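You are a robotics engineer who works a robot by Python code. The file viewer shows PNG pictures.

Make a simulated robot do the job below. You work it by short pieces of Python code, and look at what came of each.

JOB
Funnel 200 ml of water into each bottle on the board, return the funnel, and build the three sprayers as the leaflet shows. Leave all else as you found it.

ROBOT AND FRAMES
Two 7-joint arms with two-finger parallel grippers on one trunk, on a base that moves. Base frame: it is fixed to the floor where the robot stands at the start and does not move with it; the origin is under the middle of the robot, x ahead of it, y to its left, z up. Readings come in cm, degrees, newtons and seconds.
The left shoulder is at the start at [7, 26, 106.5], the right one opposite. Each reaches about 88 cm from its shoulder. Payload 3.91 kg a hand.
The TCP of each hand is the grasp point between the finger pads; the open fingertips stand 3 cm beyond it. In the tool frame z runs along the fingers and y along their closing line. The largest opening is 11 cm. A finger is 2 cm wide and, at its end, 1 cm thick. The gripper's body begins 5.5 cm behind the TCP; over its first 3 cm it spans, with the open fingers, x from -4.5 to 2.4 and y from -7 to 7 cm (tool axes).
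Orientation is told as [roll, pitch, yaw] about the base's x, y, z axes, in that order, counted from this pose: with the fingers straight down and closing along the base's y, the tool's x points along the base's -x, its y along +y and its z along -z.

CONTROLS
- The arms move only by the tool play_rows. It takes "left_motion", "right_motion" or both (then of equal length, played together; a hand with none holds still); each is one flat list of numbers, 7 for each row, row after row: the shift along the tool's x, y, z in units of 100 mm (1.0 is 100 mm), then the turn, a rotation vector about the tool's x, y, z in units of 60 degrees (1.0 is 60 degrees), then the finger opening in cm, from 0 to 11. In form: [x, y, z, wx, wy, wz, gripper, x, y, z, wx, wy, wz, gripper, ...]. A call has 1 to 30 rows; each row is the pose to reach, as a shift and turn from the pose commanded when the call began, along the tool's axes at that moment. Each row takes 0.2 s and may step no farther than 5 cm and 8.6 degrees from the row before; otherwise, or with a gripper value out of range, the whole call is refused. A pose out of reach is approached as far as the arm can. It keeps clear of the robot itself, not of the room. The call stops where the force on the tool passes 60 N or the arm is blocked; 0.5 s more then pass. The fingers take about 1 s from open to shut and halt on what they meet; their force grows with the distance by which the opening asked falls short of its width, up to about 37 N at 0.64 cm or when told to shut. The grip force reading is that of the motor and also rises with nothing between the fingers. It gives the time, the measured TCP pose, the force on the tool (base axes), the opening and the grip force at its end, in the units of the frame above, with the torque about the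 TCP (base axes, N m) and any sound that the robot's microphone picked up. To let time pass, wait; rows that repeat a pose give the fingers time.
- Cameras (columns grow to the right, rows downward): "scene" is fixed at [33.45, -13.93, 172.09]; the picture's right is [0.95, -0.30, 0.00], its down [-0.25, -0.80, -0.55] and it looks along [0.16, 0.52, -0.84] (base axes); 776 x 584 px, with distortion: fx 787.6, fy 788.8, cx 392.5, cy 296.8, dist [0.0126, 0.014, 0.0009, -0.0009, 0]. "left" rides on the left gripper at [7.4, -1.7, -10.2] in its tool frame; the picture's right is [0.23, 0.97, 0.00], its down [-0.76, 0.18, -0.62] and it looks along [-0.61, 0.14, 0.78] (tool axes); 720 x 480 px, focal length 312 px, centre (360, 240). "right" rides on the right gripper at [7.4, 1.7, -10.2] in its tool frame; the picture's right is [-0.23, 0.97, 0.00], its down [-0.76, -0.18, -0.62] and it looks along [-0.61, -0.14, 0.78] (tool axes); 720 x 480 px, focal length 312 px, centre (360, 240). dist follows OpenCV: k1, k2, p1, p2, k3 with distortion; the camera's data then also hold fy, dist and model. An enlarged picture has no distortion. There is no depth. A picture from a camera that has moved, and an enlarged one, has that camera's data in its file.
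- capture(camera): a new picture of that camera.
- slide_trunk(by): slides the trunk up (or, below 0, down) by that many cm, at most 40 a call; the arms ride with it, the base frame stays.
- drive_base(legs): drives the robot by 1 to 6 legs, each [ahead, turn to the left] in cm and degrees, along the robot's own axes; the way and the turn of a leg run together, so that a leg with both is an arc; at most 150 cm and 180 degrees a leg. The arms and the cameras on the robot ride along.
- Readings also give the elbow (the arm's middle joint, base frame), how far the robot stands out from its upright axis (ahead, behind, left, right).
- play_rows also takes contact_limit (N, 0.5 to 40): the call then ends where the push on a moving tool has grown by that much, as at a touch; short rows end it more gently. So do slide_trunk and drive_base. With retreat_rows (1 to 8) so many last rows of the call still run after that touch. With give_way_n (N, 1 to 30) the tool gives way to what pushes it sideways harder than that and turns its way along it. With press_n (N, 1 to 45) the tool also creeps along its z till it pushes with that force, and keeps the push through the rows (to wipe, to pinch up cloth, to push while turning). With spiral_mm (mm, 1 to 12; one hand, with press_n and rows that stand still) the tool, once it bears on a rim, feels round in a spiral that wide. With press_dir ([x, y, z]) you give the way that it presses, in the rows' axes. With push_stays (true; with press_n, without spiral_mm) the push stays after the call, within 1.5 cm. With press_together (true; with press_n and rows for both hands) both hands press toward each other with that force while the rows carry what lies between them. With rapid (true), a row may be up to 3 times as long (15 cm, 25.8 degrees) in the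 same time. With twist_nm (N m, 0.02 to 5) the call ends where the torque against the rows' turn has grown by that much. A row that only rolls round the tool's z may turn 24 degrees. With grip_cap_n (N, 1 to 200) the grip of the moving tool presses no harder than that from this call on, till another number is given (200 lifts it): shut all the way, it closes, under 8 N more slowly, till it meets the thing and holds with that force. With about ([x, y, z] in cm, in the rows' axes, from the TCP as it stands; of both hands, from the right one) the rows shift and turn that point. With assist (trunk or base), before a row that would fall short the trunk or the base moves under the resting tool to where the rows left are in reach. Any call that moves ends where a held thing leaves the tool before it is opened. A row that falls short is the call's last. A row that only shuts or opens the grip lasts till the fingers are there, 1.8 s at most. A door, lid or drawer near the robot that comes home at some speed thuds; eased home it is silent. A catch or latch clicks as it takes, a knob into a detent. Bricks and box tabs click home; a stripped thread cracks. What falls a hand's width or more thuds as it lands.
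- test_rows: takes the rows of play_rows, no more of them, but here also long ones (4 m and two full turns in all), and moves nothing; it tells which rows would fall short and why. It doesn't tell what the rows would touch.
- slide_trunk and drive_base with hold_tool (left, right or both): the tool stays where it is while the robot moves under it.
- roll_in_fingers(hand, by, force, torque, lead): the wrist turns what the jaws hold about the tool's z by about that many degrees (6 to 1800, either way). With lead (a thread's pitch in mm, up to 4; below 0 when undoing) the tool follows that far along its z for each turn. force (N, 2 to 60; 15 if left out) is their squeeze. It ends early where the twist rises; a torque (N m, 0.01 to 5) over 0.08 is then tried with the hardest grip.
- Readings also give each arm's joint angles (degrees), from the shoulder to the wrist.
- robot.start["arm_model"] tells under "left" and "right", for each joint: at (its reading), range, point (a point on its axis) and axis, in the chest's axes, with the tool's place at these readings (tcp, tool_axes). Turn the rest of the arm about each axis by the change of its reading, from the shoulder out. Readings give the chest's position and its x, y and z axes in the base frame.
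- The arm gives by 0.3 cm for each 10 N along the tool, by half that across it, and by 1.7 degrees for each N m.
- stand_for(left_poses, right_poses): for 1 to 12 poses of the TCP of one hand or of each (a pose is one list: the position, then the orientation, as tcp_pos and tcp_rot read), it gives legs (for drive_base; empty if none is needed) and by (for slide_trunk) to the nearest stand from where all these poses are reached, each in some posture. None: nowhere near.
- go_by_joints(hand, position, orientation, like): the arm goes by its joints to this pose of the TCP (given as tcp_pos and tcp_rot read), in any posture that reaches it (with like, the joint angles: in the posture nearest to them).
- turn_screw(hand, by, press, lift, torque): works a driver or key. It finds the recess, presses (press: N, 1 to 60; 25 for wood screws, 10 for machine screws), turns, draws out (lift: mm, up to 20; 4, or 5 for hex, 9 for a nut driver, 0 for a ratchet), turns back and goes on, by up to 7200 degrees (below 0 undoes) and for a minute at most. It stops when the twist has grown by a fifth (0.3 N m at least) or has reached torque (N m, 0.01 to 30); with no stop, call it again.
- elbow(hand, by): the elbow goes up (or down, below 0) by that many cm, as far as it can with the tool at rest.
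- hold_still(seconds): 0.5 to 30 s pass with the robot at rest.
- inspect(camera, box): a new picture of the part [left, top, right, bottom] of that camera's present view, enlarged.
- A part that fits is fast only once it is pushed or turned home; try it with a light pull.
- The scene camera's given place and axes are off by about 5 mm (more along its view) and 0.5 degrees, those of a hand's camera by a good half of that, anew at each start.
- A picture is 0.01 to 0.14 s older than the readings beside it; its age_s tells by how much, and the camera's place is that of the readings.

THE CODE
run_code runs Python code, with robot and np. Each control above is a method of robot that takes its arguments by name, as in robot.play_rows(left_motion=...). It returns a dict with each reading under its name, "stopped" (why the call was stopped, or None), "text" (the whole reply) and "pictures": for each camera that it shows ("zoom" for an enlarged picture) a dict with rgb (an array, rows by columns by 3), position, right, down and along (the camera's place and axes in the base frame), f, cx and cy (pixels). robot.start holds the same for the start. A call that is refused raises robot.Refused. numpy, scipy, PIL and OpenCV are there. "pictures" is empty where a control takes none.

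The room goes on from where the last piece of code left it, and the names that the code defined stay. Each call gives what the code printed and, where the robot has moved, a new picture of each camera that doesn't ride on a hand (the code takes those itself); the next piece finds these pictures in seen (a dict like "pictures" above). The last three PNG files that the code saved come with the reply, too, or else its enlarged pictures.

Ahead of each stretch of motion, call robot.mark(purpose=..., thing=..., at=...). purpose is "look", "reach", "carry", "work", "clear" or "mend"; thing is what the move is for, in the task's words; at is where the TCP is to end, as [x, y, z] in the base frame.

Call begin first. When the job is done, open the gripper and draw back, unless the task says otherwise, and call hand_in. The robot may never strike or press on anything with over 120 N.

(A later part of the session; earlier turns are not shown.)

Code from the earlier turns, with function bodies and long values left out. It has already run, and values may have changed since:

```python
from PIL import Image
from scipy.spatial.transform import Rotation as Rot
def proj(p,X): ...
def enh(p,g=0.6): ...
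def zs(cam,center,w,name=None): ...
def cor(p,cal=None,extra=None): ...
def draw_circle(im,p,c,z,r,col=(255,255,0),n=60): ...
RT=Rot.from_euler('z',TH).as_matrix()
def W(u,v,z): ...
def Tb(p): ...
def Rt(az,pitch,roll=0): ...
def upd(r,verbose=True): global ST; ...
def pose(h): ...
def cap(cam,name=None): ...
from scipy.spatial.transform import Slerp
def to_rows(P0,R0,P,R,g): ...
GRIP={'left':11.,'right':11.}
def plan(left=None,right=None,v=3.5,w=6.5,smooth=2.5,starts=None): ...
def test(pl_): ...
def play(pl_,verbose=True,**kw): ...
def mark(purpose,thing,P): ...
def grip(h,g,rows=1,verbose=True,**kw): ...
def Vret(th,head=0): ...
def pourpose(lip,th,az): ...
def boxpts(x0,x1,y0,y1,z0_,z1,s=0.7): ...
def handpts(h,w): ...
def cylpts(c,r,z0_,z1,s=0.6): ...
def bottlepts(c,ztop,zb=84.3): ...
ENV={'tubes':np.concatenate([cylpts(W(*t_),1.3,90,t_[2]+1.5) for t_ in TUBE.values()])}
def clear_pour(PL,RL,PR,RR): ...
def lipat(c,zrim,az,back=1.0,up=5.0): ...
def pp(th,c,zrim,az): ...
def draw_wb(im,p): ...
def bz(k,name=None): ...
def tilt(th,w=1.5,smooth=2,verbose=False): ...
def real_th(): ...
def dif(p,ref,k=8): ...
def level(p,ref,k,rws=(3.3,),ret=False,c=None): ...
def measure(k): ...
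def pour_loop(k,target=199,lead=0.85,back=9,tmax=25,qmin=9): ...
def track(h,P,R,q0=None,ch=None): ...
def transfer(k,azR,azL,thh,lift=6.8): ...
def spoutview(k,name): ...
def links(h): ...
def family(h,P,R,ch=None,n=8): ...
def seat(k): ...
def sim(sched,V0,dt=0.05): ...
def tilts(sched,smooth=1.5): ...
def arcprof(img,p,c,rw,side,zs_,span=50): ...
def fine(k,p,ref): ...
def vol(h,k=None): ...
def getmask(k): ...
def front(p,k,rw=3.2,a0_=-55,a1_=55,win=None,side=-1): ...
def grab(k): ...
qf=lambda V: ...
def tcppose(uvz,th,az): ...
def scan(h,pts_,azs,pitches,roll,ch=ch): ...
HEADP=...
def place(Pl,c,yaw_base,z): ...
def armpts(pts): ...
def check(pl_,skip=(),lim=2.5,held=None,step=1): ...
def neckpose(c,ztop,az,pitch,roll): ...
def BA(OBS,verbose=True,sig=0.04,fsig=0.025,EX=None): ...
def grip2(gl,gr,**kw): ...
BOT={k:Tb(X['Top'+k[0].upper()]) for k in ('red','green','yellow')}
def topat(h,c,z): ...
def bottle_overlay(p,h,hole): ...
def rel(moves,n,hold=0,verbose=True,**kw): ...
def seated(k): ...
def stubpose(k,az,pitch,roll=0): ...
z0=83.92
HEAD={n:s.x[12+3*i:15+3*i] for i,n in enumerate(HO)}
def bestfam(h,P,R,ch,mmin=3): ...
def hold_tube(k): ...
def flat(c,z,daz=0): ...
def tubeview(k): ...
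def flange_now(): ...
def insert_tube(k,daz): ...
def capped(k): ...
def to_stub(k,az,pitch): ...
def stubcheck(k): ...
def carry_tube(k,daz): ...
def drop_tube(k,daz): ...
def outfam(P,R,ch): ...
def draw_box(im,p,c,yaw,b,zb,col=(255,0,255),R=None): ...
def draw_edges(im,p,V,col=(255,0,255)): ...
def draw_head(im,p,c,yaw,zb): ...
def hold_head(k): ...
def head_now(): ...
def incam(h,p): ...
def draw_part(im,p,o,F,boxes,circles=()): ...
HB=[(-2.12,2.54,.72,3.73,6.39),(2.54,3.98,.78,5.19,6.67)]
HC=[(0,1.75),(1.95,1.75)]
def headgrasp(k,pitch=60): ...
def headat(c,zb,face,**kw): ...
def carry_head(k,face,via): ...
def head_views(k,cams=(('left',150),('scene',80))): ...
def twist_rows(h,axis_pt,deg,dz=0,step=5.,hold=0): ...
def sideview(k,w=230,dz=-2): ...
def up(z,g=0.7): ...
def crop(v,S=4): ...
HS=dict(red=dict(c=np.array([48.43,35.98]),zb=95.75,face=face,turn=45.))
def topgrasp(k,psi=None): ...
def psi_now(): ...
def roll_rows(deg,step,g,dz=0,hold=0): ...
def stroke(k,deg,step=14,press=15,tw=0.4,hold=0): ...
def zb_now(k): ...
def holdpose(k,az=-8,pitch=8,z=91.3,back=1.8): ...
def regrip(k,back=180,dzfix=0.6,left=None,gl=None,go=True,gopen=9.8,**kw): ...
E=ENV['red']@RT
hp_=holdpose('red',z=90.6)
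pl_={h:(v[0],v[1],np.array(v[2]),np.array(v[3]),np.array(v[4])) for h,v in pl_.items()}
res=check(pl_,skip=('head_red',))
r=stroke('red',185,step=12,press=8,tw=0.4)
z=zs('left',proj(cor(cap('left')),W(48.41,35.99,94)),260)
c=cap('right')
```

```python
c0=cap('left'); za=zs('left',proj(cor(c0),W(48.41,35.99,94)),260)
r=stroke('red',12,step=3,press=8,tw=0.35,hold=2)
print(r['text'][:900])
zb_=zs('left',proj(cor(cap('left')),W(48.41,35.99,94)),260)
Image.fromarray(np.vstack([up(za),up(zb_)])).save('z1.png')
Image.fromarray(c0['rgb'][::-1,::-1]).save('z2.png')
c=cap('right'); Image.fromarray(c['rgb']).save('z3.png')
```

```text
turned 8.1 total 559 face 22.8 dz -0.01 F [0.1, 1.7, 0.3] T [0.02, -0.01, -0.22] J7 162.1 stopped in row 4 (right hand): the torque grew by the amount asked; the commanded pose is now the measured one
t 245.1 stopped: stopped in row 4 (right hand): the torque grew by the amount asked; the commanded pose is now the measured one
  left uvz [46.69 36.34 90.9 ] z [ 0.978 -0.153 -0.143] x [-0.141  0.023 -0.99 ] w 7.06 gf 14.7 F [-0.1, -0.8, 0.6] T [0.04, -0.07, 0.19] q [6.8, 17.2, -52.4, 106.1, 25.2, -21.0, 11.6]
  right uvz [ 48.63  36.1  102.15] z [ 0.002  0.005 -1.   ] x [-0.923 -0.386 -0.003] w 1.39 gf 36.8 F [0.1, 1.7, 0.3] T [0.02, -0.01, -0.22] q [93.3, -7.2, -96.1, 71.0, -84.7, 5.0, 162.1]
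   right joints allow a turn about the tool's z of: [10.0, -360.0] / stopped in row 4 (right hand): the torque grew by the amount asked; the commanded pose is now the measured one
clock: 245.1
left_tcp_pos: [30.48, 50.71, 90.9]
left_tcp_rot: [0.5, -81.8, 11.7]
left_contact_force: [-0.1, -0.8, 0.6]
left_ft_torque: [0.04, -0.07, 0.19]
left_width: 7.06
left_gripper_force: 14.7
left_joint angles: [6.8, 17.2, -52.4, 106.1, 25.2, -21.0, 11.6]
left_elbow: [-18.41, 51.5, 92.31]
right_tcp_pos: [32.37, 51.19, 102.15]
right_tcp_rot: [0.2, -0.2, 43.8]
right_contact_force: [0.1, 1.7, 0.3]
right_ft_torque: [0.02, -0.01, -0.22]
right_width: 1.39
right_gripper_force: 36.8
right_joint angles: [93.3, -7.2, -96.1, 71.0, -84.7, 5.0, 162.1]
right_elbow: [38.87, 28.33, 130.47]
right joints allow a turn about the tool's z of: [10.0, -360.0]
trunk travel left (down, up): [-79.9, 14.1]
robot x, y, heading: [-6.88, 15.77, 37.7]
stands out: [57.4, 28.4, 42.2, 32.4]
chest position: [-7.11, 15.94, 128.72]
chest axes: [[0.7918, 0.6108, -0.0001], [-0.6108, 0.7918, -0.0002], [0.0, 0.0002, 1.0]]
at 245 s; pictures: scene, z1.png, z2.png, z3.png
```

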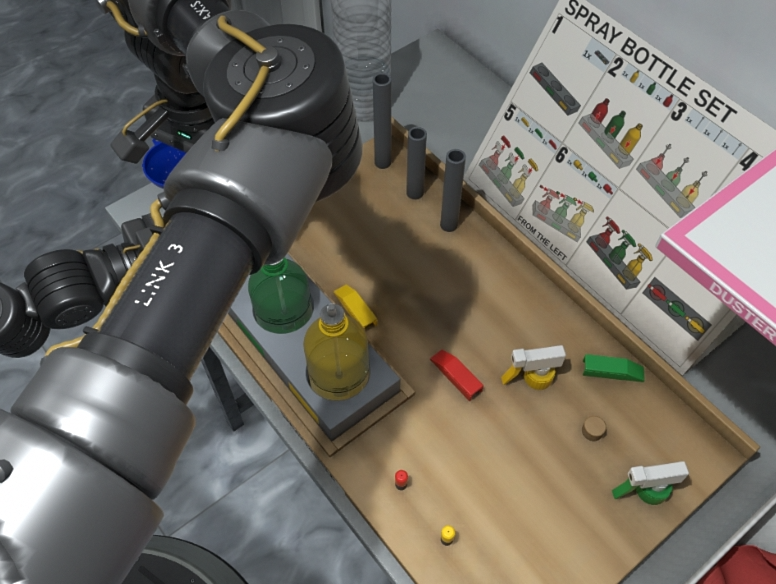

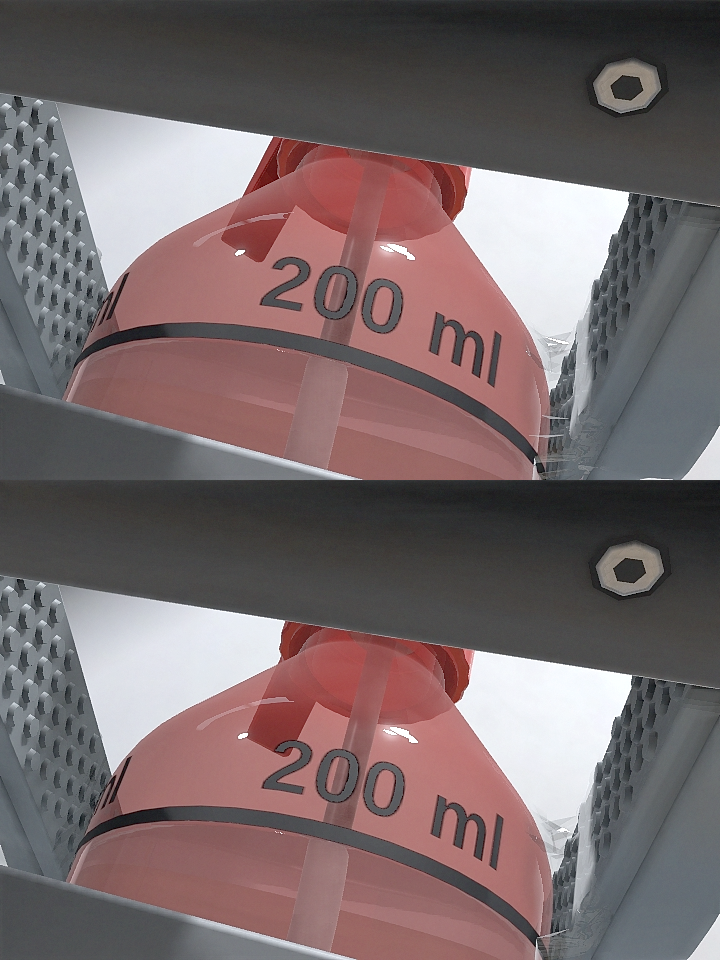

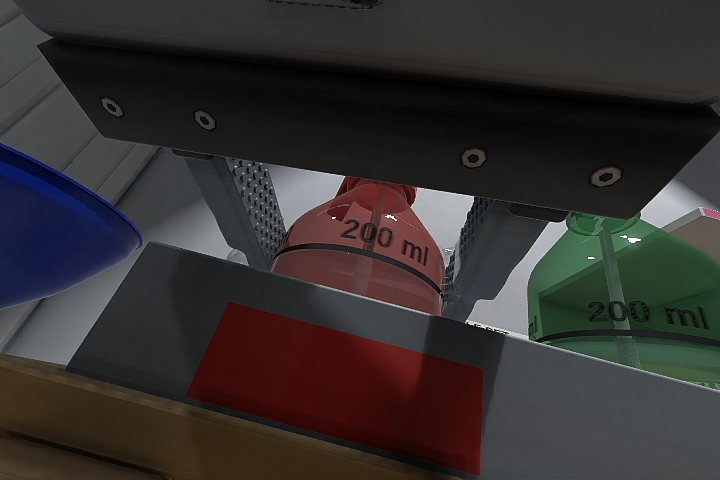

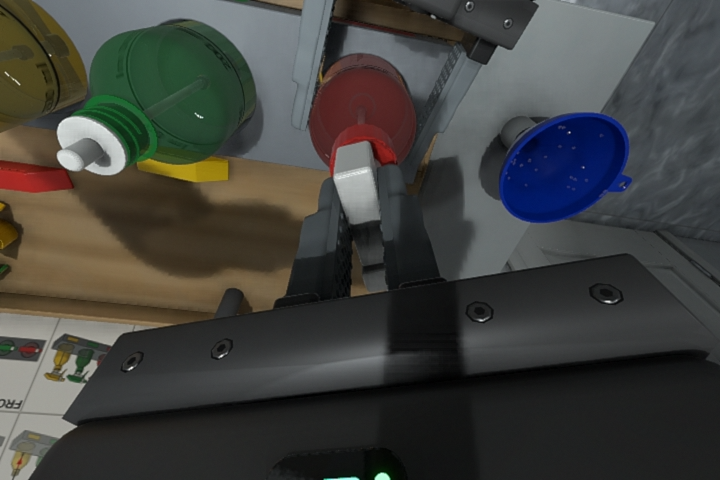

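```python
def prehold(k,z,az=-8,pitch=8,back=11):
    P,R=holdpose(k,az,pitch,z,back); P[2]=z+0.6; return dict(P=P,R=R)
def finish_plan(k,lift=0.5,left=None):
    P,R=pose('right'); d=(90-HS[k]['face']+180)%360-180
    R2=Rot.from_euler('z',d,degrees=True).as_matrix()@R
    return d,plan(right=[dict(P=P+[0,0,lift],R=R,n=2),dict(P=P+[0,0,lift],R=R2,w=8.0)],left=left,smooth=2)
Pl,Rl=pose('left')
lw_=[dict(P=Pl-9.5*Rl[:,2]*[1,1,0]+[0,0,0.5],R=Rl,g=8.8,v=2.5),dict(prehold('green',91.6),v=3)]
GRIP['left']=8.8
d,pl_=finish_plan('red',left=lw_); GRIP['left']=0
print(d,len(pl_['right'][2])); check(pl_,skip=('head_red','red')); check({'left':pl_['left']},lim=1.5); test(pl_)
```

```text
67.15015233400754 13
clear {'lh-green': (2.1, 0), 'lh-holder': (1.8, 0)}
   left margin [ 58.  30.  87.  25.  46.  94. 161.] end q [ -8.   7. -60. 114.  38. -17. -11.] elbow [-6. 45. 91.]
   right margin [ 71.  15.  42.  69.  -1. 102.  10.] end q [  99.   -8. -105.   74.  -77.   13.   99.] elbow [ 46.  13. 134.]
clear {'lh-red': (1.0, 1)}
   left margin [ 58.  30.  87.  25.  46.  94. 161.] end q [ -8.   7. -60. 114.  38. -17. -11.] elbow [-6. 45. 91.]
13 rows: every row is in reach
at 245 s; pictures: scene
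```

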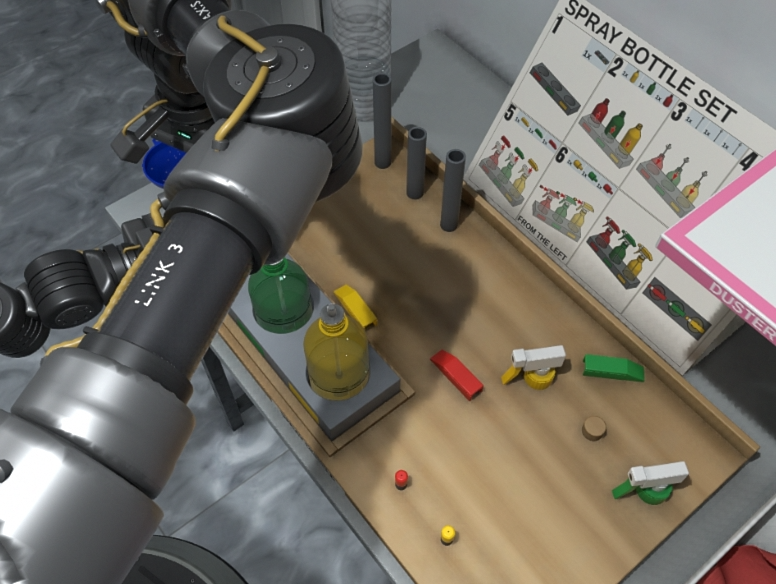

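```python
mark('clear','red bottle',lw_[-1]['P'])
grip('left',8.8,verbose=False)
d,pl_=finish_plan('red',left=lw_)
mark('work','red sprayer',pl_['right'][2][-1])
r=play(pl_); HS['red']['face']+=d
print(psi_now())
c=cap('left'); Image.fromarray(c['rgb'][::-1,::-1]).save('z2.png')
z=sideview('red',260); Image.fromarray(up(z)).save('z1.png')
c=cap('right'); Image.fromarray(c['rgb']).save('z3.png')
```

```text
t 248.7 stopped: None
  left uvz [37.58 26.   92.07] z [ 0.98  -0.136 -0.144] x [-0.143  0.02  -0.99 ] w 8.76 gf 0.0 F [-0.4, 0.5, 0.0] T [-0.03, -0.01, -0.02] q [-8.5, 6.4, -59.1, 113.9, 36.9, -17.4, -11.8]
  right uvz [ 48.45  35.98 102.56] z [-0.     0.005 -1.   ] x [ 0.007 -1.    -0.005] w 1.39 gf 37.6 F [-0.4, -0.4, -3.2] T [-0.01, 0.0, 0.03] q [105.2, -9.3, -116.4, 77.9, -64.2, 20.6, 104.6]
   left joints allow a turn about the tool's z of: [170.0, -190.0] / right joints allow a turn about the tool's z of: [70.0, -290.0]
  err left [-0.03  0.1  -0.13] [0.07 0.29 0.1 ]
  err right [-0.15 -0.12 -0.09] [ 0.1  -0.1   0.05]
-89.6
at 249 s; pictures: scene, z2.png, z1.png, z3.png
```

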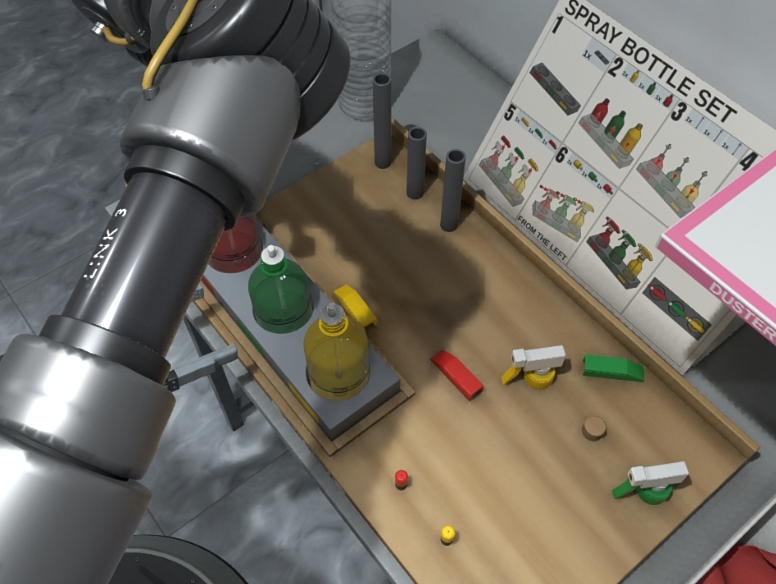

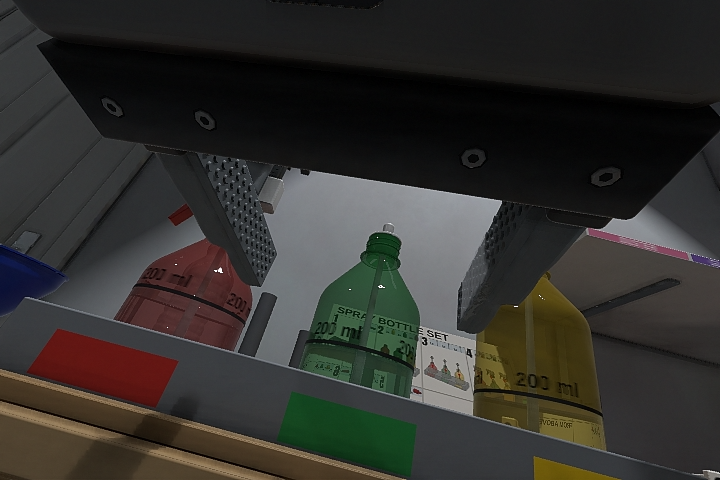

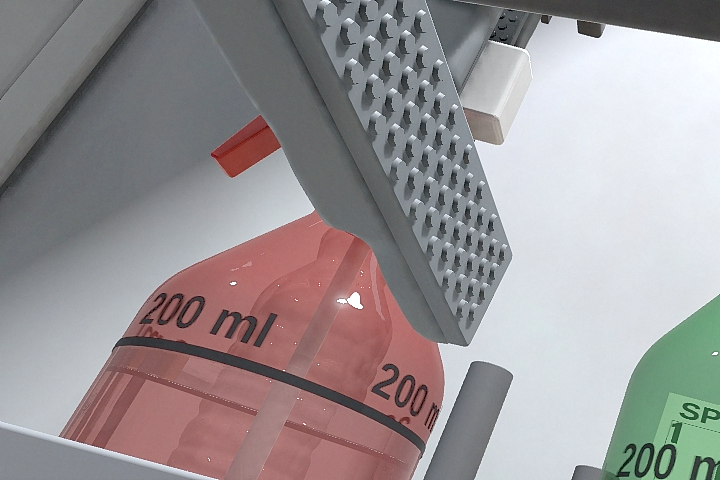

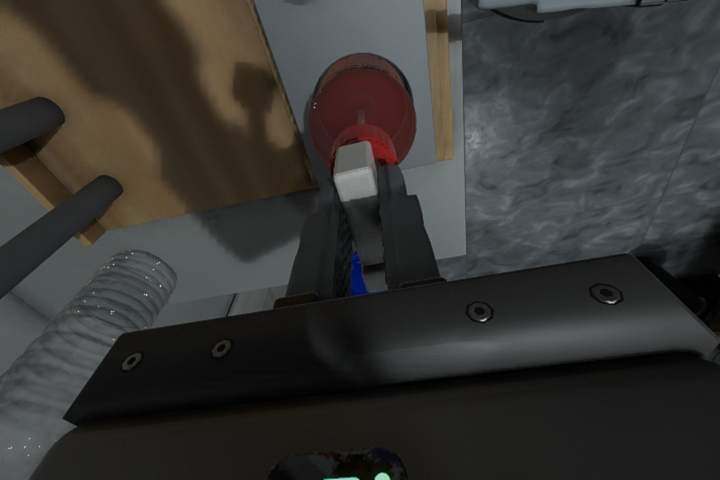

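```python
def setenv_head(k,zb,face=90):
    F=Rot.from_euler('z',face+21.1,degrees=True).as_matrix(); ENV['head_'+k]=HEADP@F.T+W(HS[k]['c'][0],HS[k]['c'][1],zb)
HS['red']['zbf']=95.29; setenv_head('red',95.29)
for k in list(ENV):
    if k.startswith('tube_'): 
        E=ENV[k]@RT; print(k,E.min(0).round(1),E.max(0).round(1))
P,R=pose('right'); Pg,Rg=headgrasp('green')
print(Tb(Pg))
wps=[dict(P=P+[0,0,5.0],R=R,g=5,v=2.5),dict(P=W(50,22,108.5),R=Rt(-75,84,180),g=5),dict(P=W(54,2,105),R=Rt(-50,70,180)),dict(P=Pg-9*Rg[:,2],R=Rg),dict(P=Pg-5*Rg[:,2],R=Rg,v=2)]
GRIP['right']=5
pl_=plan(right=wps,smooth=3); GRIP['right']=0
check(pl_,lim=4); test(pl_)
pl2=plan(right=[dict(P=Pg,R=Rg,g=5)],starts={'right':(Pg-5*Rg[:,2],Rg)}); 
```

```text
tube_yellow [74.2 37.2 85. ] [ 76.8  39.8 100. ]
tube_red [74.2 29.7 85. ] [76.8 32.3 96. ]
tube_green [74.2 22.2 85. ] [76.8 24.8 97.9]
[ 67.61624589 -19.56739511  90.90205081]
clear {'rh-red': (2.6, 0), 'rh-head_red': (2.0, 1), 'rh-yellow': (1.6, 9), 'rh-head_green': (2.5, 23)}
   right margin [51. 14. -1. 24. 15. 90. 67.] end q [ 110.   51. -148.  101.  -48.  -25.    2.] elbow [ 45. -26. 135.]
24 rows: every row is in reach
at 249 s; pictures: scene
```

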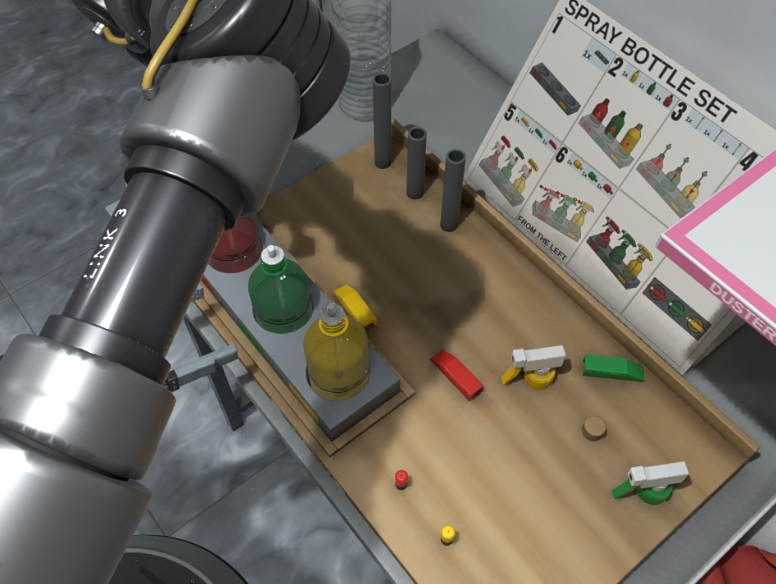

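```python
mark('clear','red sprayer',P+[0,0,5])
R_=pose('right')[1]
rows=[0,0,0.025,0,0,0,0, 0,0,0.045,0,0,0,0, 0,0,0.045,0,0,0,5]
r=upd(robot.play_rows(right_motion=rows)); GRIP['right']=5
P,R=pose('right')
wps=[dict(P=P+[0,0,5.5],R=R,g=5,v=2.5),dict(P=W(53,22,109),R=Rt(-75,84,180),g=5),dict(P=W(56,2,106),R=Rt(-50,70,180)),dict(P=Pg-9*Rg[:,2],R=Rg),dict(P=Pg-5.5*Rg[:,2],R=Rg,v=2)]
pl_=plan(right=wps,smooth=3); res=check(pl_,lim=4)
mark('reach','green spray head',Pg)
r=play(pl_)
c=cap('right'); zr_=zs('right',proj(cor(c),np.array([*HEAD['green'][:2],z0+4])),260)
im=enh(zr_,0.8).copy(); F=Rot.from_euler('z',HEAD['green'][2],degrees=True).as_matrix(); draw_part(im,zr_,np.array([*HEAD['green'][:2],z0]),F,HB,HC); Image.fromarray(im).save('z1.png')
c=cap('left'); Image.fromarray(c['rgb'][::-1,::-1]).save('z2.png')
```

```text
t 249.8 stopped: None
  left uvz [37.57 25.84 92.15] z [ 0.98  -0.136 -0.144] x [-0.143  0.02  -0.99 ] w 8.76 gf 0.0 F [-0.1, -0.9, -0.6] T [0.04, 0.0, 0.02] q [-8.5, 6.3, -59.1, 113.8, 36.9, -17.3, -11.8]
  right uvz [ 48.62  35.92 102.25] z [-0.     0.005 -1.   ] x [ 0.005 -1.    -0.005] w 4.99 gf 0.1 F [0.6, -0.2, 0.2] T [0.01, -0.01, 0.02] q [104.7, -9.3, -116.6, 77.7, -64.1, 20.2, 104.6]
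   right joints allow a turn about the tool's z of: [70.0, -290.0]
clear {'rh-red': (2.3, 0), 'rh-head_red': (1.8, 1), 'rh-yellow': (3.3, 10), 'rh-shelf': (3.9, 17), 'rh-head_green': (2.8, 23)}
   right margin [50. 14. -3. 28. 16. 90. 68.] end q [ 112.   50. -150.  102.  -47.  -24.    3.] elbow [ 45. -25. 136.]
t 255.0 stopped: None
  left uvz [37.55 25.83 92.18] z [ 0.98  -0.136 -0.144] x [-0.143  0.021 -0.99 ] w 8.76 gf 0.1 F [-0.4, -0.1, -0.6] T [0.03, -0.02, -0.05] q [-8.0, 6.6, -59.9, 114.2, 37.7, -17.8, -11.9]
  right uvz [ 65.32 -18.    95.53] z [ 0.429 -0.254 -0.867] x [ 0.751 -0.433  0.498] w 4.99 gf 0.0 F [0.2, 0.2, -0.1] T [-0.01, 0.03, -0.05] q [99.1, 58.5, -124.5, 100.1, -61.4, -29.7, -3.6]
   right joints allow a turn about the tool's z of: [180.0, -170.0]
  err right [ 0.08  0.18 -0.14] [-0.17  0.22  0.02]
at 255 s; pictures: scene, z1.png, z2.png
```

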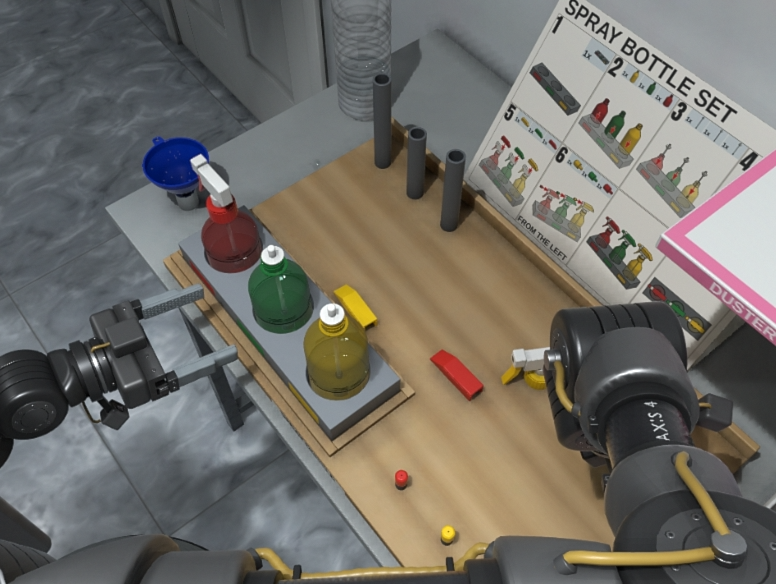

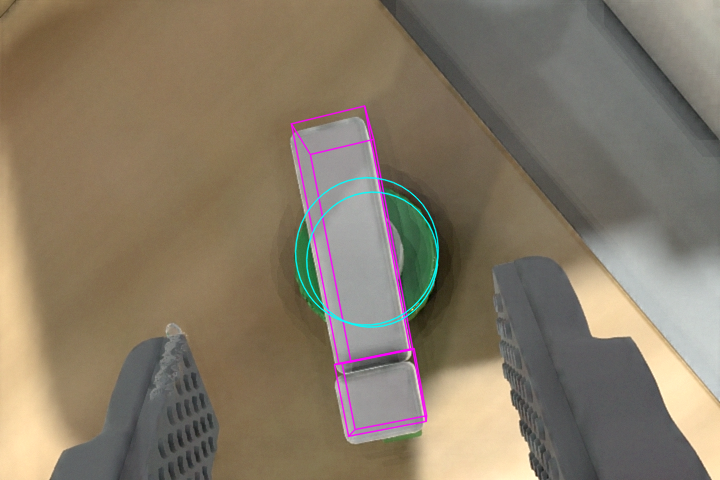

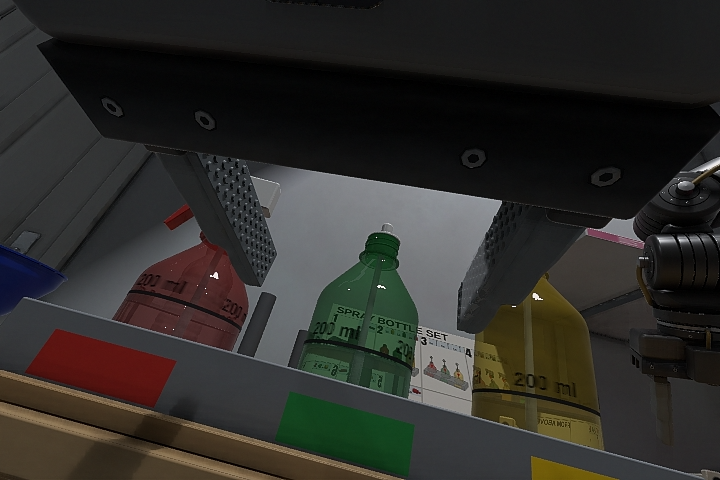

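```python
yw=np.radians(HEAD['green'][2]); HEAD['green']=np.array([HEAD['green'][0]+0.12*np.cos(yw),HEAD['green'][1]+0.12*np.sin(yw),HEAD['green'][2]])
Pg,Rg=headgrasp('green')
pl_=plan(right=[dict(P=Pg,R=Rg,g=4.0,v=1.6)],smooth=2)
r=play(pl_,verbose=False); r=grip('right',0)
hold_head('green')
c=cap('right'); zr_=zs('right',proj(cor(c),np.array([*HEAD['green'][:2],z0+4])),260)
o,F=head_now(); im=enh(zr_,0.8).copy(); draw_part(im,zr_,o,F,HB,HC); Image.fromarray(im).save('z1.png')
pl_,t_=carry_head('green',232,[((62,-12,z0+9),0.05),((57.5,1,105),0.35),((55,15,107.5),0.75)])
```

```text
t 257.9 stopped: None
  left uvz [37.54 25.84 92.2 ] z [ 0.98  -0.136 -0.144] x [-0.143  0.021 -0.99 ] w 8.76 gf 0.0 F [-1.0, 0.8, -0.1] T [0.0, -0.02, 0.02] q [-7.9, 6.8, -60.0, 113.7, 37.7, -17.3, -11.4]
  right uvz [ 67.43 -19.61  90.92] z [ 0.434 -0.254 -0.864] x [ 0.748 -0.433  0.503] w 1.41 gf 36.8 F [-0.2, -0.1, 0.9] T [0.0, 0.0, 0.02] q [88.7, 58.0, -119.3, 90.0, -53.2, -30.3, -13.0]
   right joints allow a turn about the tool's z of: [200.0, -170.0]
head origin in tool [-2.64 -0.14  6.56]
clear {'rarm-shelf': (3.4, 2), 'rheld-green': (1.5, 23)}
   right margin [ 56.  46.  28.  12.  -1.  82. 149.] end q [ 103.   23. -100.  127.  -67.  -22.  -23.] elbow [ 50.  -7. 136.]
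24 rows: every row is in reach
at 258 s; pictures: scene, z1.png
```

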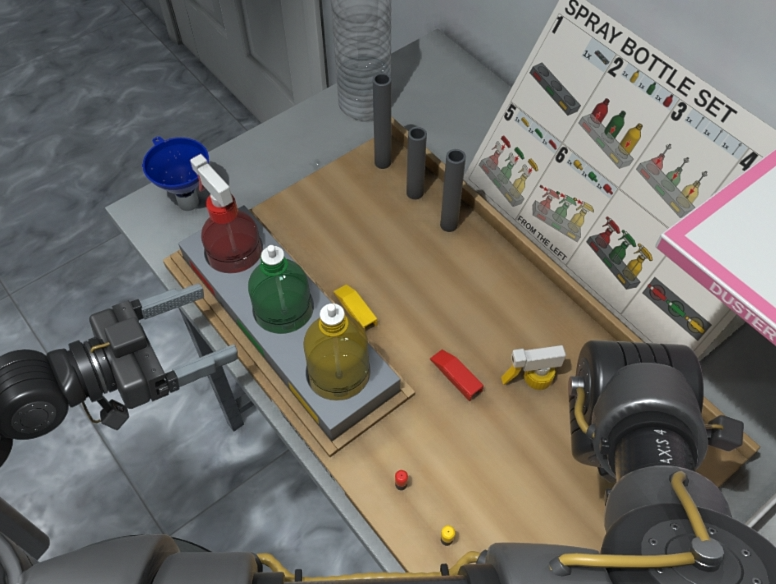

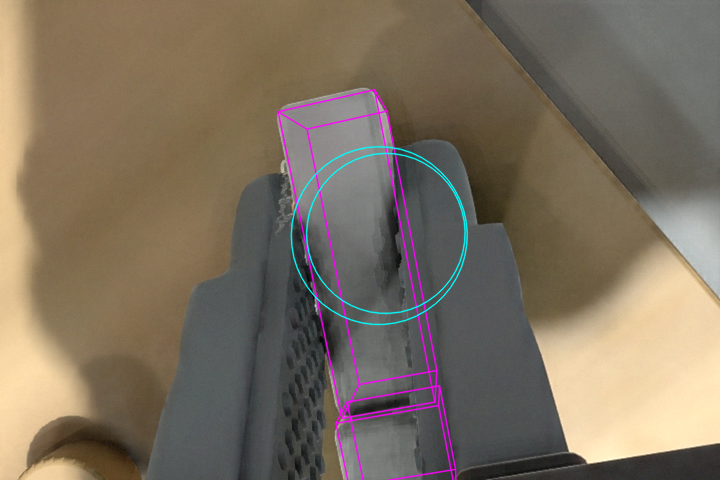

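```python
mark('carry','green spray head',headat(BOT['green'],BOT['green'][2]-1.2,232)['P'])
r=play(pl_)
del ENV['head_green']
zz_=head_views('green')
c=cap('right'); zr_=zs('right',proj(cor(c),W(*BOT['green'])),300); o,F=head_now(); im=enh(zr_,0.8).copy(); draw_part(im,zr_,o,F,HB,HC); draw_circle(im,zr_,W(*BOT['green']),BOT['green'][2],1.29); draw_circle(im,zr_,W(*BOT['green']),BOT['green'][2]-6.5,3.6); Image.fromarray(im).save('z3.png')
```

```text
t 263.1 stopped: None
  left uvz [37.54 25.85 92.2 ] z [ 0.98  -0.136 -0.144] x [-0.143  0.02  -0.99 ] w 8.76 gf 0.0 F [0.0, 0.1, 0.3] T [0.03, 0.0, 0.01] q [-7.9, 6.7, -60.0, 113.9, 37.8, -17.5, -11.6]
  right uvz [ 47.8   23.55 108.54] z [ 0.307  0.399 -0.864] x [0.534 0.679 0.503] w 1.41 gf 37.4 F [-0.2, -0.6, -1.0] T [-0.01, -0.01, 0.02] q [109.7, 22.1, -109.0, 127.8, -58.5, -20.4, -22.7]
   right joints allow a turn about the tool's z of: [190.0, -150.0]
  err right [ 0.04 -0.03  0.29] [ 0.16  0.2  -0.05]
head [ 48.41  24.37 101.54] up [ 0.004 -0.003  1.   ] face -128.0 neck [48.39 24.38 98.85]
at 263 s; pictures: scene, z1.png, z2.png, z3.png
```

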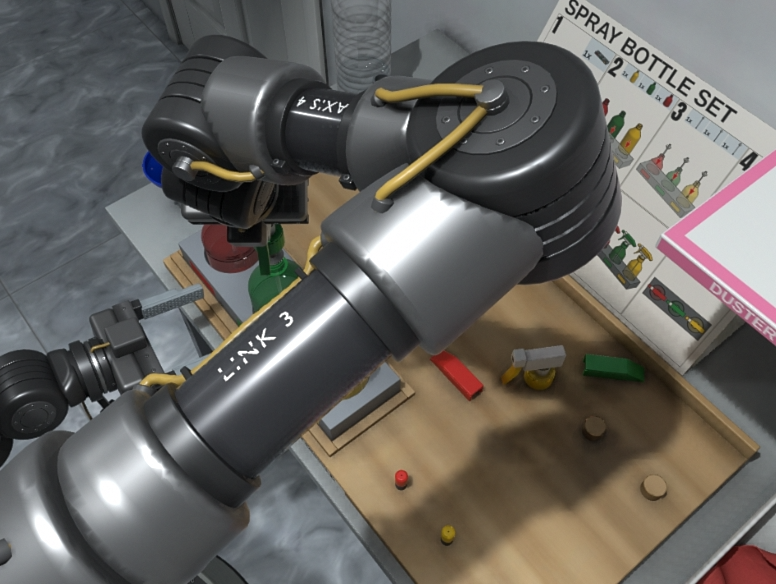

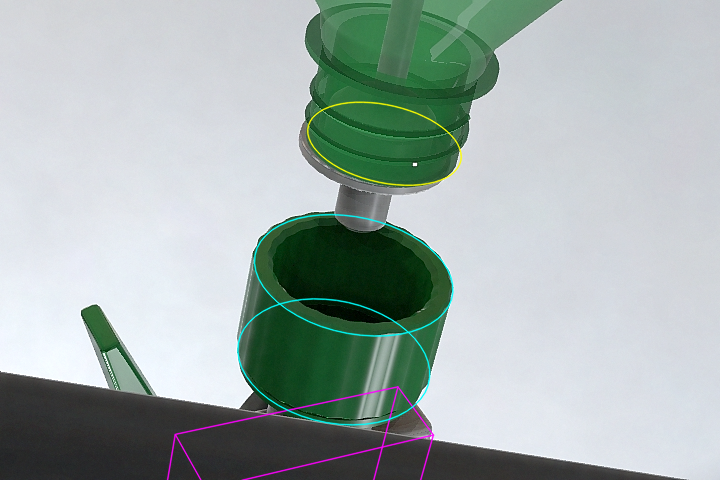

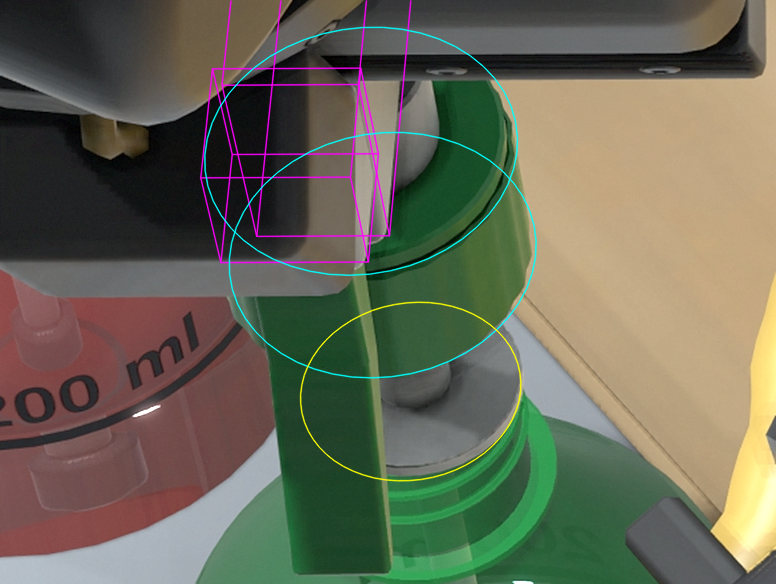

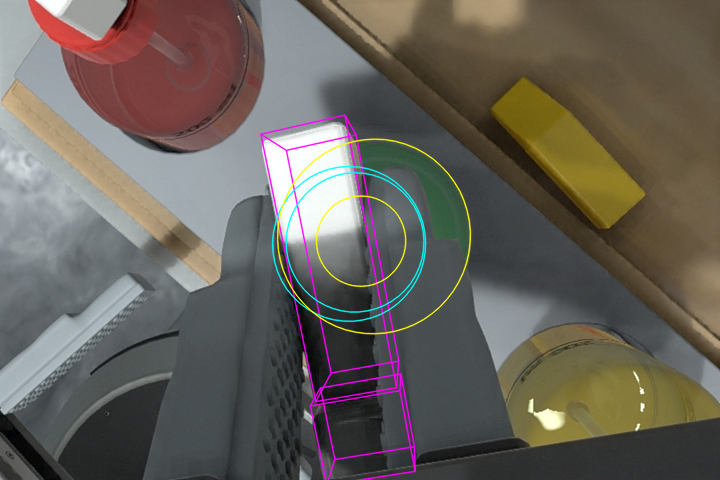

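```python
r=rel({'right':[0,0,-4.4]},11,contact_limit=7)
o,F=head_now(); print(Tb(o).round(2), Tb(o)[2]-BOT['green'][2])
z=sideview('green',200,-1); Image.fromarray(up(z)).save('z1.png')
```

```text
t 265.9 stopped: stopped in row 11 (right hand): the force on the tool changed by as much as was asked; the commanded pose now lies on the row's line, as far along as the tool got
  left uvz [37.52 25.85 92.19] z [ 0.98  -0.136 -0.144] x [-0.143  0.021 -0.99 ] w 8.76 gf 0.0 F [-0.5, -0.4, -0.2] T [-0.01, 0.02, -0.01] q [-7.9, 6.7, -60.0, 113.9, 37.8, -17.5, -11.6]
  right uvz [ 47.73  23.52 104.84] z [ 0.308  0.397 -0.864] x [0.534 0.679 0.503] w 1.41 gf 37.3 F [-0.6, -0.3, 1.0] T [-0.04, 0.01, 0.03] q [104.3, 21.8, -110.7, 126.5, -57.2, -25.8, -25.5]
   right joints allow a turn about the tool's z of: [200.0, -140.0] / stopped in row 11 (right hand): the force on the tool changed by as much as was asked; the commanded pose now lies on the row's line, as far along as the tool got
[48.34 24.34 97.84] -1.0090825652870734
at 266 s; pictures: scene, z1.png
```

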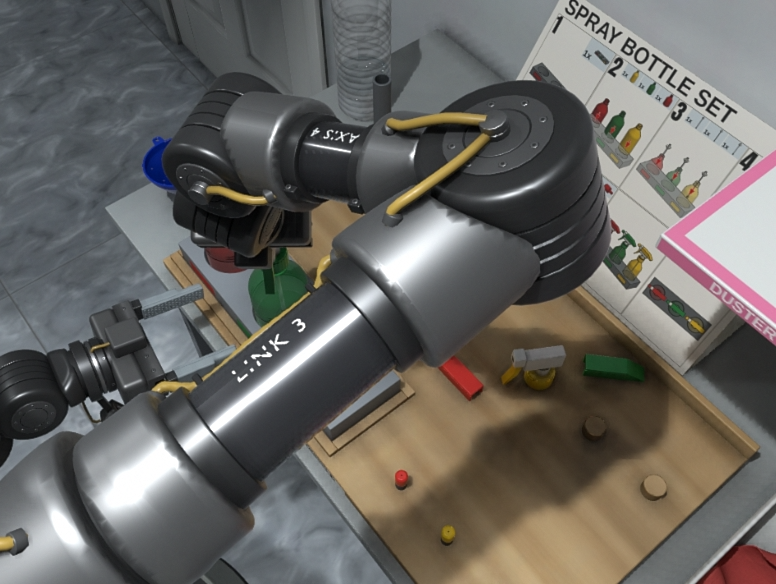

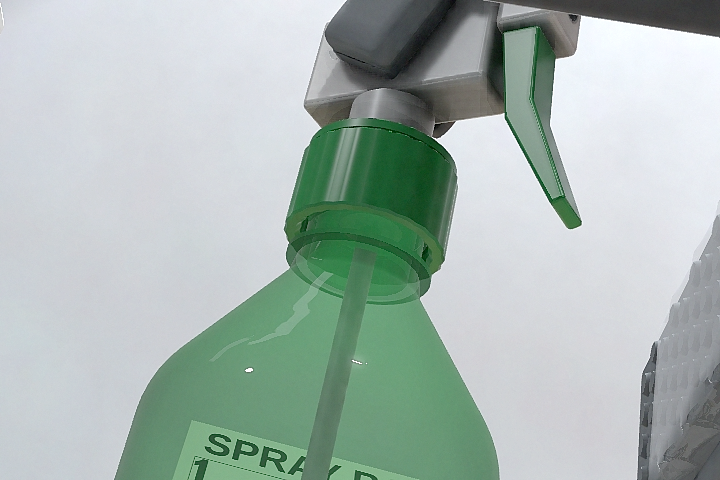

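```python
o,F=head_now()
P,R=pose('right'); n=12; Ps=[];Rs=[]
for i in range(0,n+1):
    f=i/n; Z_=Rot.from_euler('z',-60*f,degrees=True).as_matrix(); Ps.append(o+Z_@(P-o)+[0,0,-0.25-0.1*f]); Rs.append(Z_@R)
rows=to_rows(P,R,Ps,Rs,[0]*len(Ps))
t_=robot.test_rows(right_motion=rows); print(t_['text'])
res=check({'right':(P,R,np.array(Ps),np.array(Rs),np.full(len(Ps),1.4))},skip=('green',),lim=4)
if 'every row' in t_['text'] and min([v[0] for v in res.values()]+[9])>1.5:
    mark('work','green spray head',Ps[-1])
    r=upd(robot.play_rows(right_motion=rows,twist_nm=0.4))
    o,F=head_now(); print(Tb(o).round(2),np.degrees(np.arctan2(Tb(F[:,0])[1],Tb(F[:,0])[0])))
    z=sideview('green',200,-1); Image.fromarray(up(z)).save('z1.png')
```

```text
every row is in reach
clear {}
   right margin [ 60.  18.  31.  17.   3.  87. 118.] end q [ 110.   -5. -116.  116.  -81.  -12.   54.] elbow [ 46.  10. 140.]
t 268.8 stopped: None
  left uvz [37.49 25.89 92.1 ] z [ 0.98  -0.136 -0.144] x [-0.143  0.02  -0.99 ] w 8.76 gf 0.0 F [0.5, 0.1, -0.4] T [0.0, 0.02, -0.02] q [-7.9, 6.7, -60.0, 113.8, 37.8, -17.5, -11.5]
  right uvz [ 47.36  24.51 104.83] z [ 0.503 -0.07  -0.862] x [ 0.853 -0.118  0.508] w 1.41 gf 37.0 F [1.2, -0.1, 10.6] T [-0.13, 0.0, 0.02] q [115.6, -8.0, -122.8, 116.9, -71.8, -9.9, 55.2]
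   right joints allow a turn about the tool's z of: [110.0, -230.0]
[48.41 24.37 97.84] 172.1
at 269 s; pictures: scene, z1.png
```

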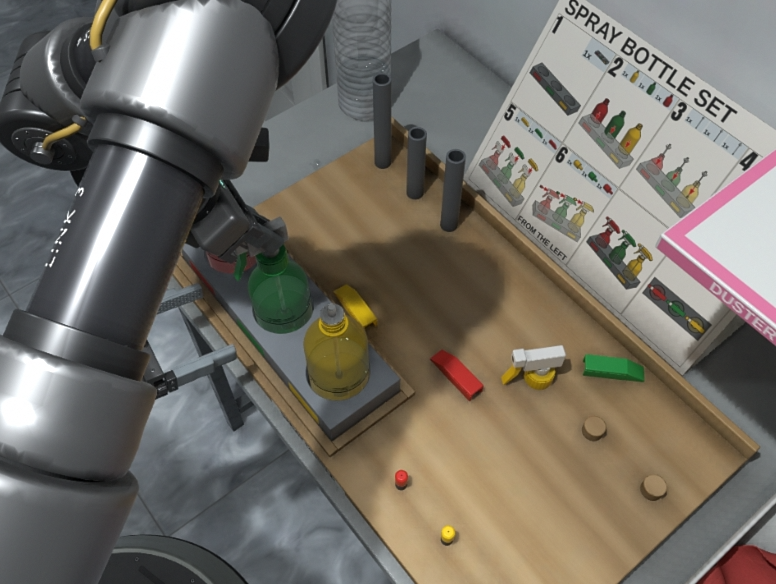

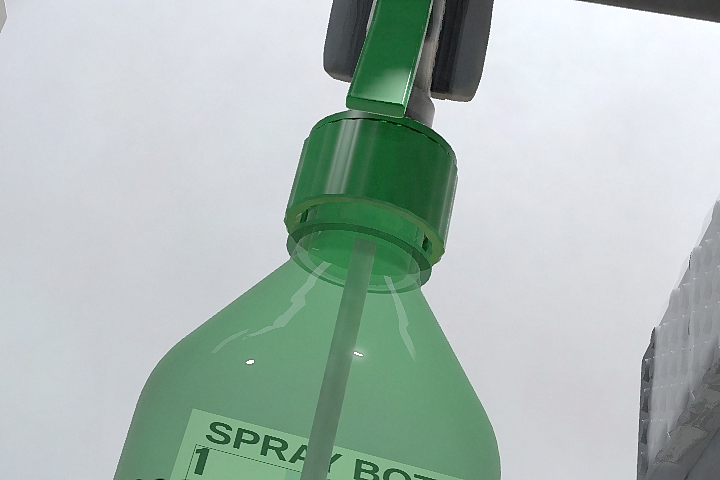

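```python
def lean_to_top(k,dzfix,left,back=180,go=True,gopen=9.8):
    s=HS[k]; P0,R0_=pose('right'); psi=s['face']-180
    Pt=W(s['c'][0],s['c'][1],zb_now(k)+6.9); R1_=Rt(psi,90,180); sl=Slerp([0,1],Rot.from_matrix([R0_,R1_]))
    Ps=[P0];Rs=[R0_]
    for f in (0.25,0.5,0.75,1): Ps.append(P0+(Pt-P0)*f); Rs.append(sl(f).as_matrix())
    n=int(np.ceil(back/23))
    for i in range(1,n+1): Ps.append(Pt); Rs.append(R1_@Rot.from_euler('z',-back*i/n,degrees=True).as_matrix())
    Ps.append(Pt); Rs.append(Rs[-1]); N=len(Ps)
    Pl,Rl=pose('left'); f=np.arange(1,N)/(N-1); f=f*f*(3-2*f); sl=Slerp([0,1],Rot.from_matrix([Rl,left[1]]))
    PL_=[Pl+(left[0]-Pl)*x for x in f]+[left[0]]; RL_=[sl(x).as_matrix() for x in f]+[left[1]]
    pl_={'right':(P0,R0_,np.array(Ps),np.array(Rs),np.full(N,gopen)),'left':(Pl,Rl,np.array(PL_),np.array(RL_),np.full(N,GRIP['left']))}
    args=dict(right_motion=to_rows(P0,R0_,[p+[0,0,dzfix] for p in Ps],Rs,[gopen]*(N-1)+[0]),left_motion=to_rows(Pl,Rl,PL_,RL_,[GRIP['left']]*(N-1)+[0]))
    if not go:
        check(pl_,skip=(),lim=3); print(robot.test_rows(**args)['text']); return
    GRIP['left']=0; GRIP['right']=0
    r=upd(robot.play_rows(**args),False); print('regrip w',r['right_width'],'J7',r['right_joint angles'][6],'psi',round(psi_now(),1),Tb(pose('right')[0]).round(2),r['right_contact_force'],r['right_ft_torque'],r['stopped'])
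    print('  left w',r['left_width'],Tb(pose('left')[0]).round(2),r['left_contact_force'],r['left_ft_torque'],r['left_gripper_force'],r["right joints allow a turn about the tool's z of"])
    return r
HS['green']=dict(c=np.array([48.40,24.37]),zb=97.80,face=172.1,turn=60.)
setenv_head('green',97.8,172.1)
hp_=holdpose('green',z=91.6)
lean_to_top('green',0.35,hp_,go=False)
```

```text
clear {'rh-head_red': (2.8, 0), 'rh-head_green': (1.1, 8), 'lh-holder': (2.7, 10), 'lh-red': (1.3, 13), 'lh-green': (1.0, 13), 'lh-yellow': (1.8, 12), 'lh-head_green': (1.7, 13)}
   right margin [47. 15.  8. 27. 12. 94. 28.] end q [ 123.   -1. -139.  105.  -35.   21. -144.] elbow [ 44.   7. 148.]
   left margin [ 58.  23.  87.  31.  46.  95. 161.] end q [  3.   0. -56. 100.  33. -19.  -4.] elbow [ 3. 43. 91.]
every row is in reach
at 269 s; pictures: scene
```

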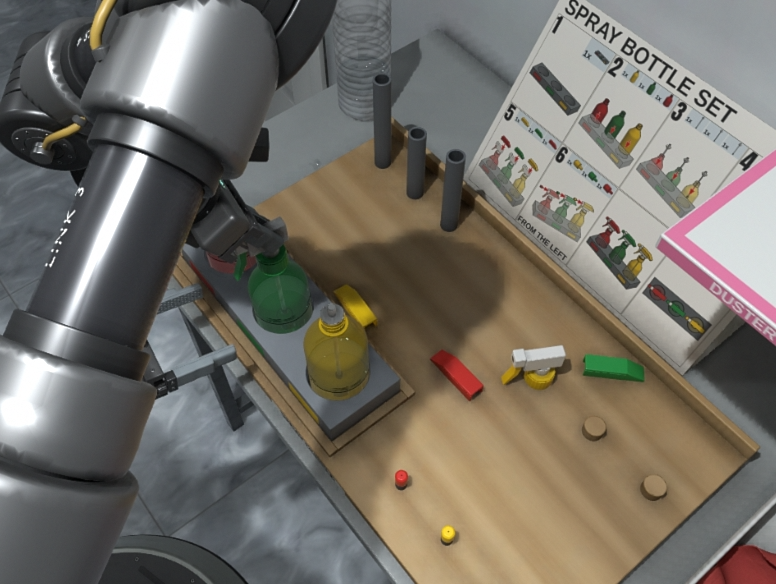

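```python
mark('reach','green spray head and green bottle',W(48.4,24.37,104.7))
r=lean_to_top('green',0.35,hp_)
c=cap('left'); Image.fromarray(c['rgb'][::-1,::-1]).save('z1.png')
c=cap('right'); Image.fromarray(c['rgb']).save('z2.png')
```

```text
regrip w 1.42 J7 -148.0 psi 172.2 [ 48.36  24.39 104.55] [1.3, -0.9, -0.2] [0.0, 0.01, 0.0] None
  left w 7.04 [46.69 24.62 91.95] [-0.3, 0.5, 0.1] [-0.02, -0.05, 0.01] 10.4 [330.0, -30.0]
at 273 s; pictures: scene, z1.png, z2.png
```

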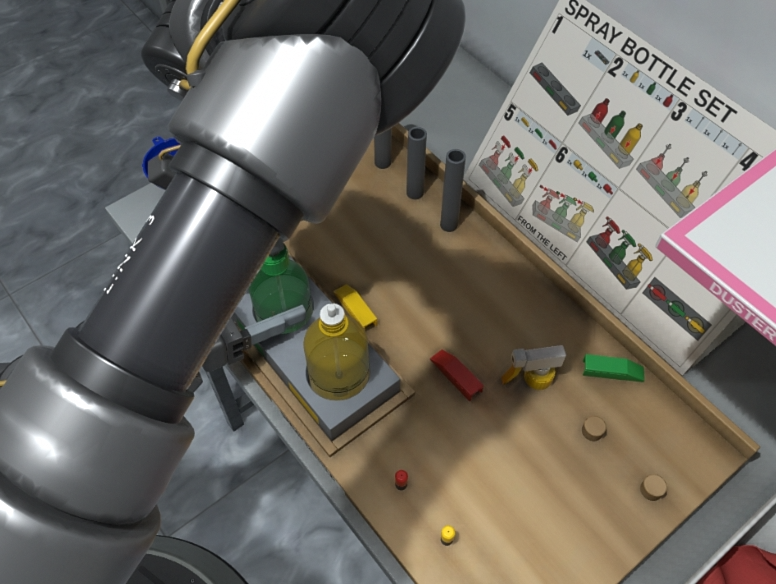

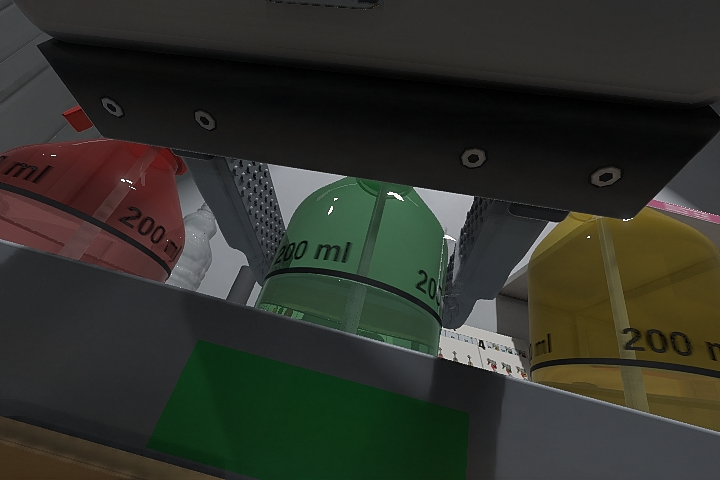

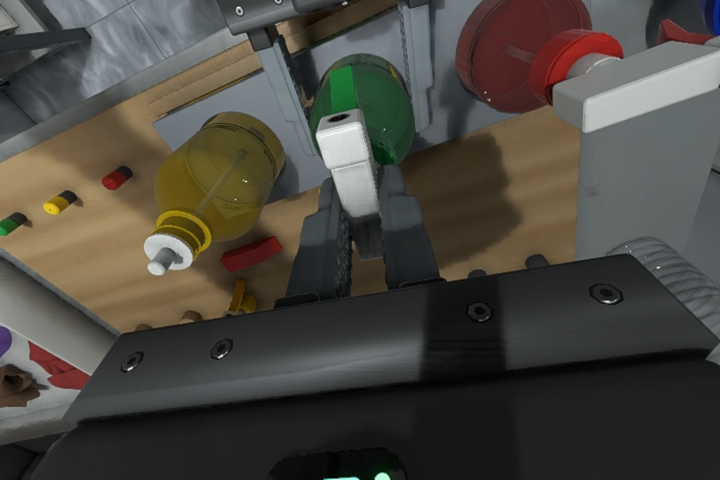

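```python
mark('work','green spray head',pose('right')[0])
r=stroke('green',322,step=16,press=8,tw=0.4)
if not r['stopped'] and abs(r['right_ft_torque'][2])<0.2:
    r=regrip('green',dzfix=0.7)
    if 1.3<r['right_width']<1.5:
        r=stroke('green',165,step=14,press=8,tw=0.4)
print(r['text'][:700])
z=zs('left',proj(cor(cap('left')),W(48.41,24.37,95)),300); Image.fromarray(up(z)).save('z1.png')
c=cap('right'); Image.fromarray(c['rgb']).save('z3.png')
```

```text
turned 322.2 total 382 face 209.9 dz -0.27 F [0.7, -1.2, 8.1] T [-0.37, 0.17, 0.03] J7 164.2 None
regrip w 1.38 J7 -8.1 psi 29.9 [ 48.5   24.33 104.95] [-0.1, -0.3, 0.6] [0.0, -0.01, 0.04] None
turned 164.7 total 547 face 45.2 dz -0.15 F [2.4, 1.6, 6.3] T [-0.13, -0.23, 0.26] J7 151.2 None
clock: 284.0
left_tcp_pos: [34.68, 39.73, 91.95]
left_tcp_rot: [0.7, -82.3, 12.1]
left_contact_force: [-0.6, -0.8, 0.2]
left_ft_torque: [0.12, -0.11, -0.19]
left_width: 7.04
left_gripper_force: 14.4
left_joint angles: [2.9, 0.3, -56.0, 100.5, 32.3, -19.2, -4.3]
left_elbow: [-13.33, 41.3, 91.29]
right_tcp_pos: [36.39, 40.13, 104.8]
right_tcp_rot: [-0.2, -0.5, 66.3]
right_contact_force: [2.4, 1.6, 6.3]
right_ft_torque: [-0.13, -0.23, 0.26]
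right_width: 1.38
right_gripper_force: 37.2
right_joint angles: [100.8, 11.0, -101.4, 101.1, -78.8, 8.1, 151.2]
right_elbow: [46.38, 19.07, 135.27]
right joints allow a turn about the tool's z of: [20.0, -330.0]
trunk travel left (down, up): [-79.8, 14.2]
ro
at 284 s; pictures: scene, z1.png, z3.png
```

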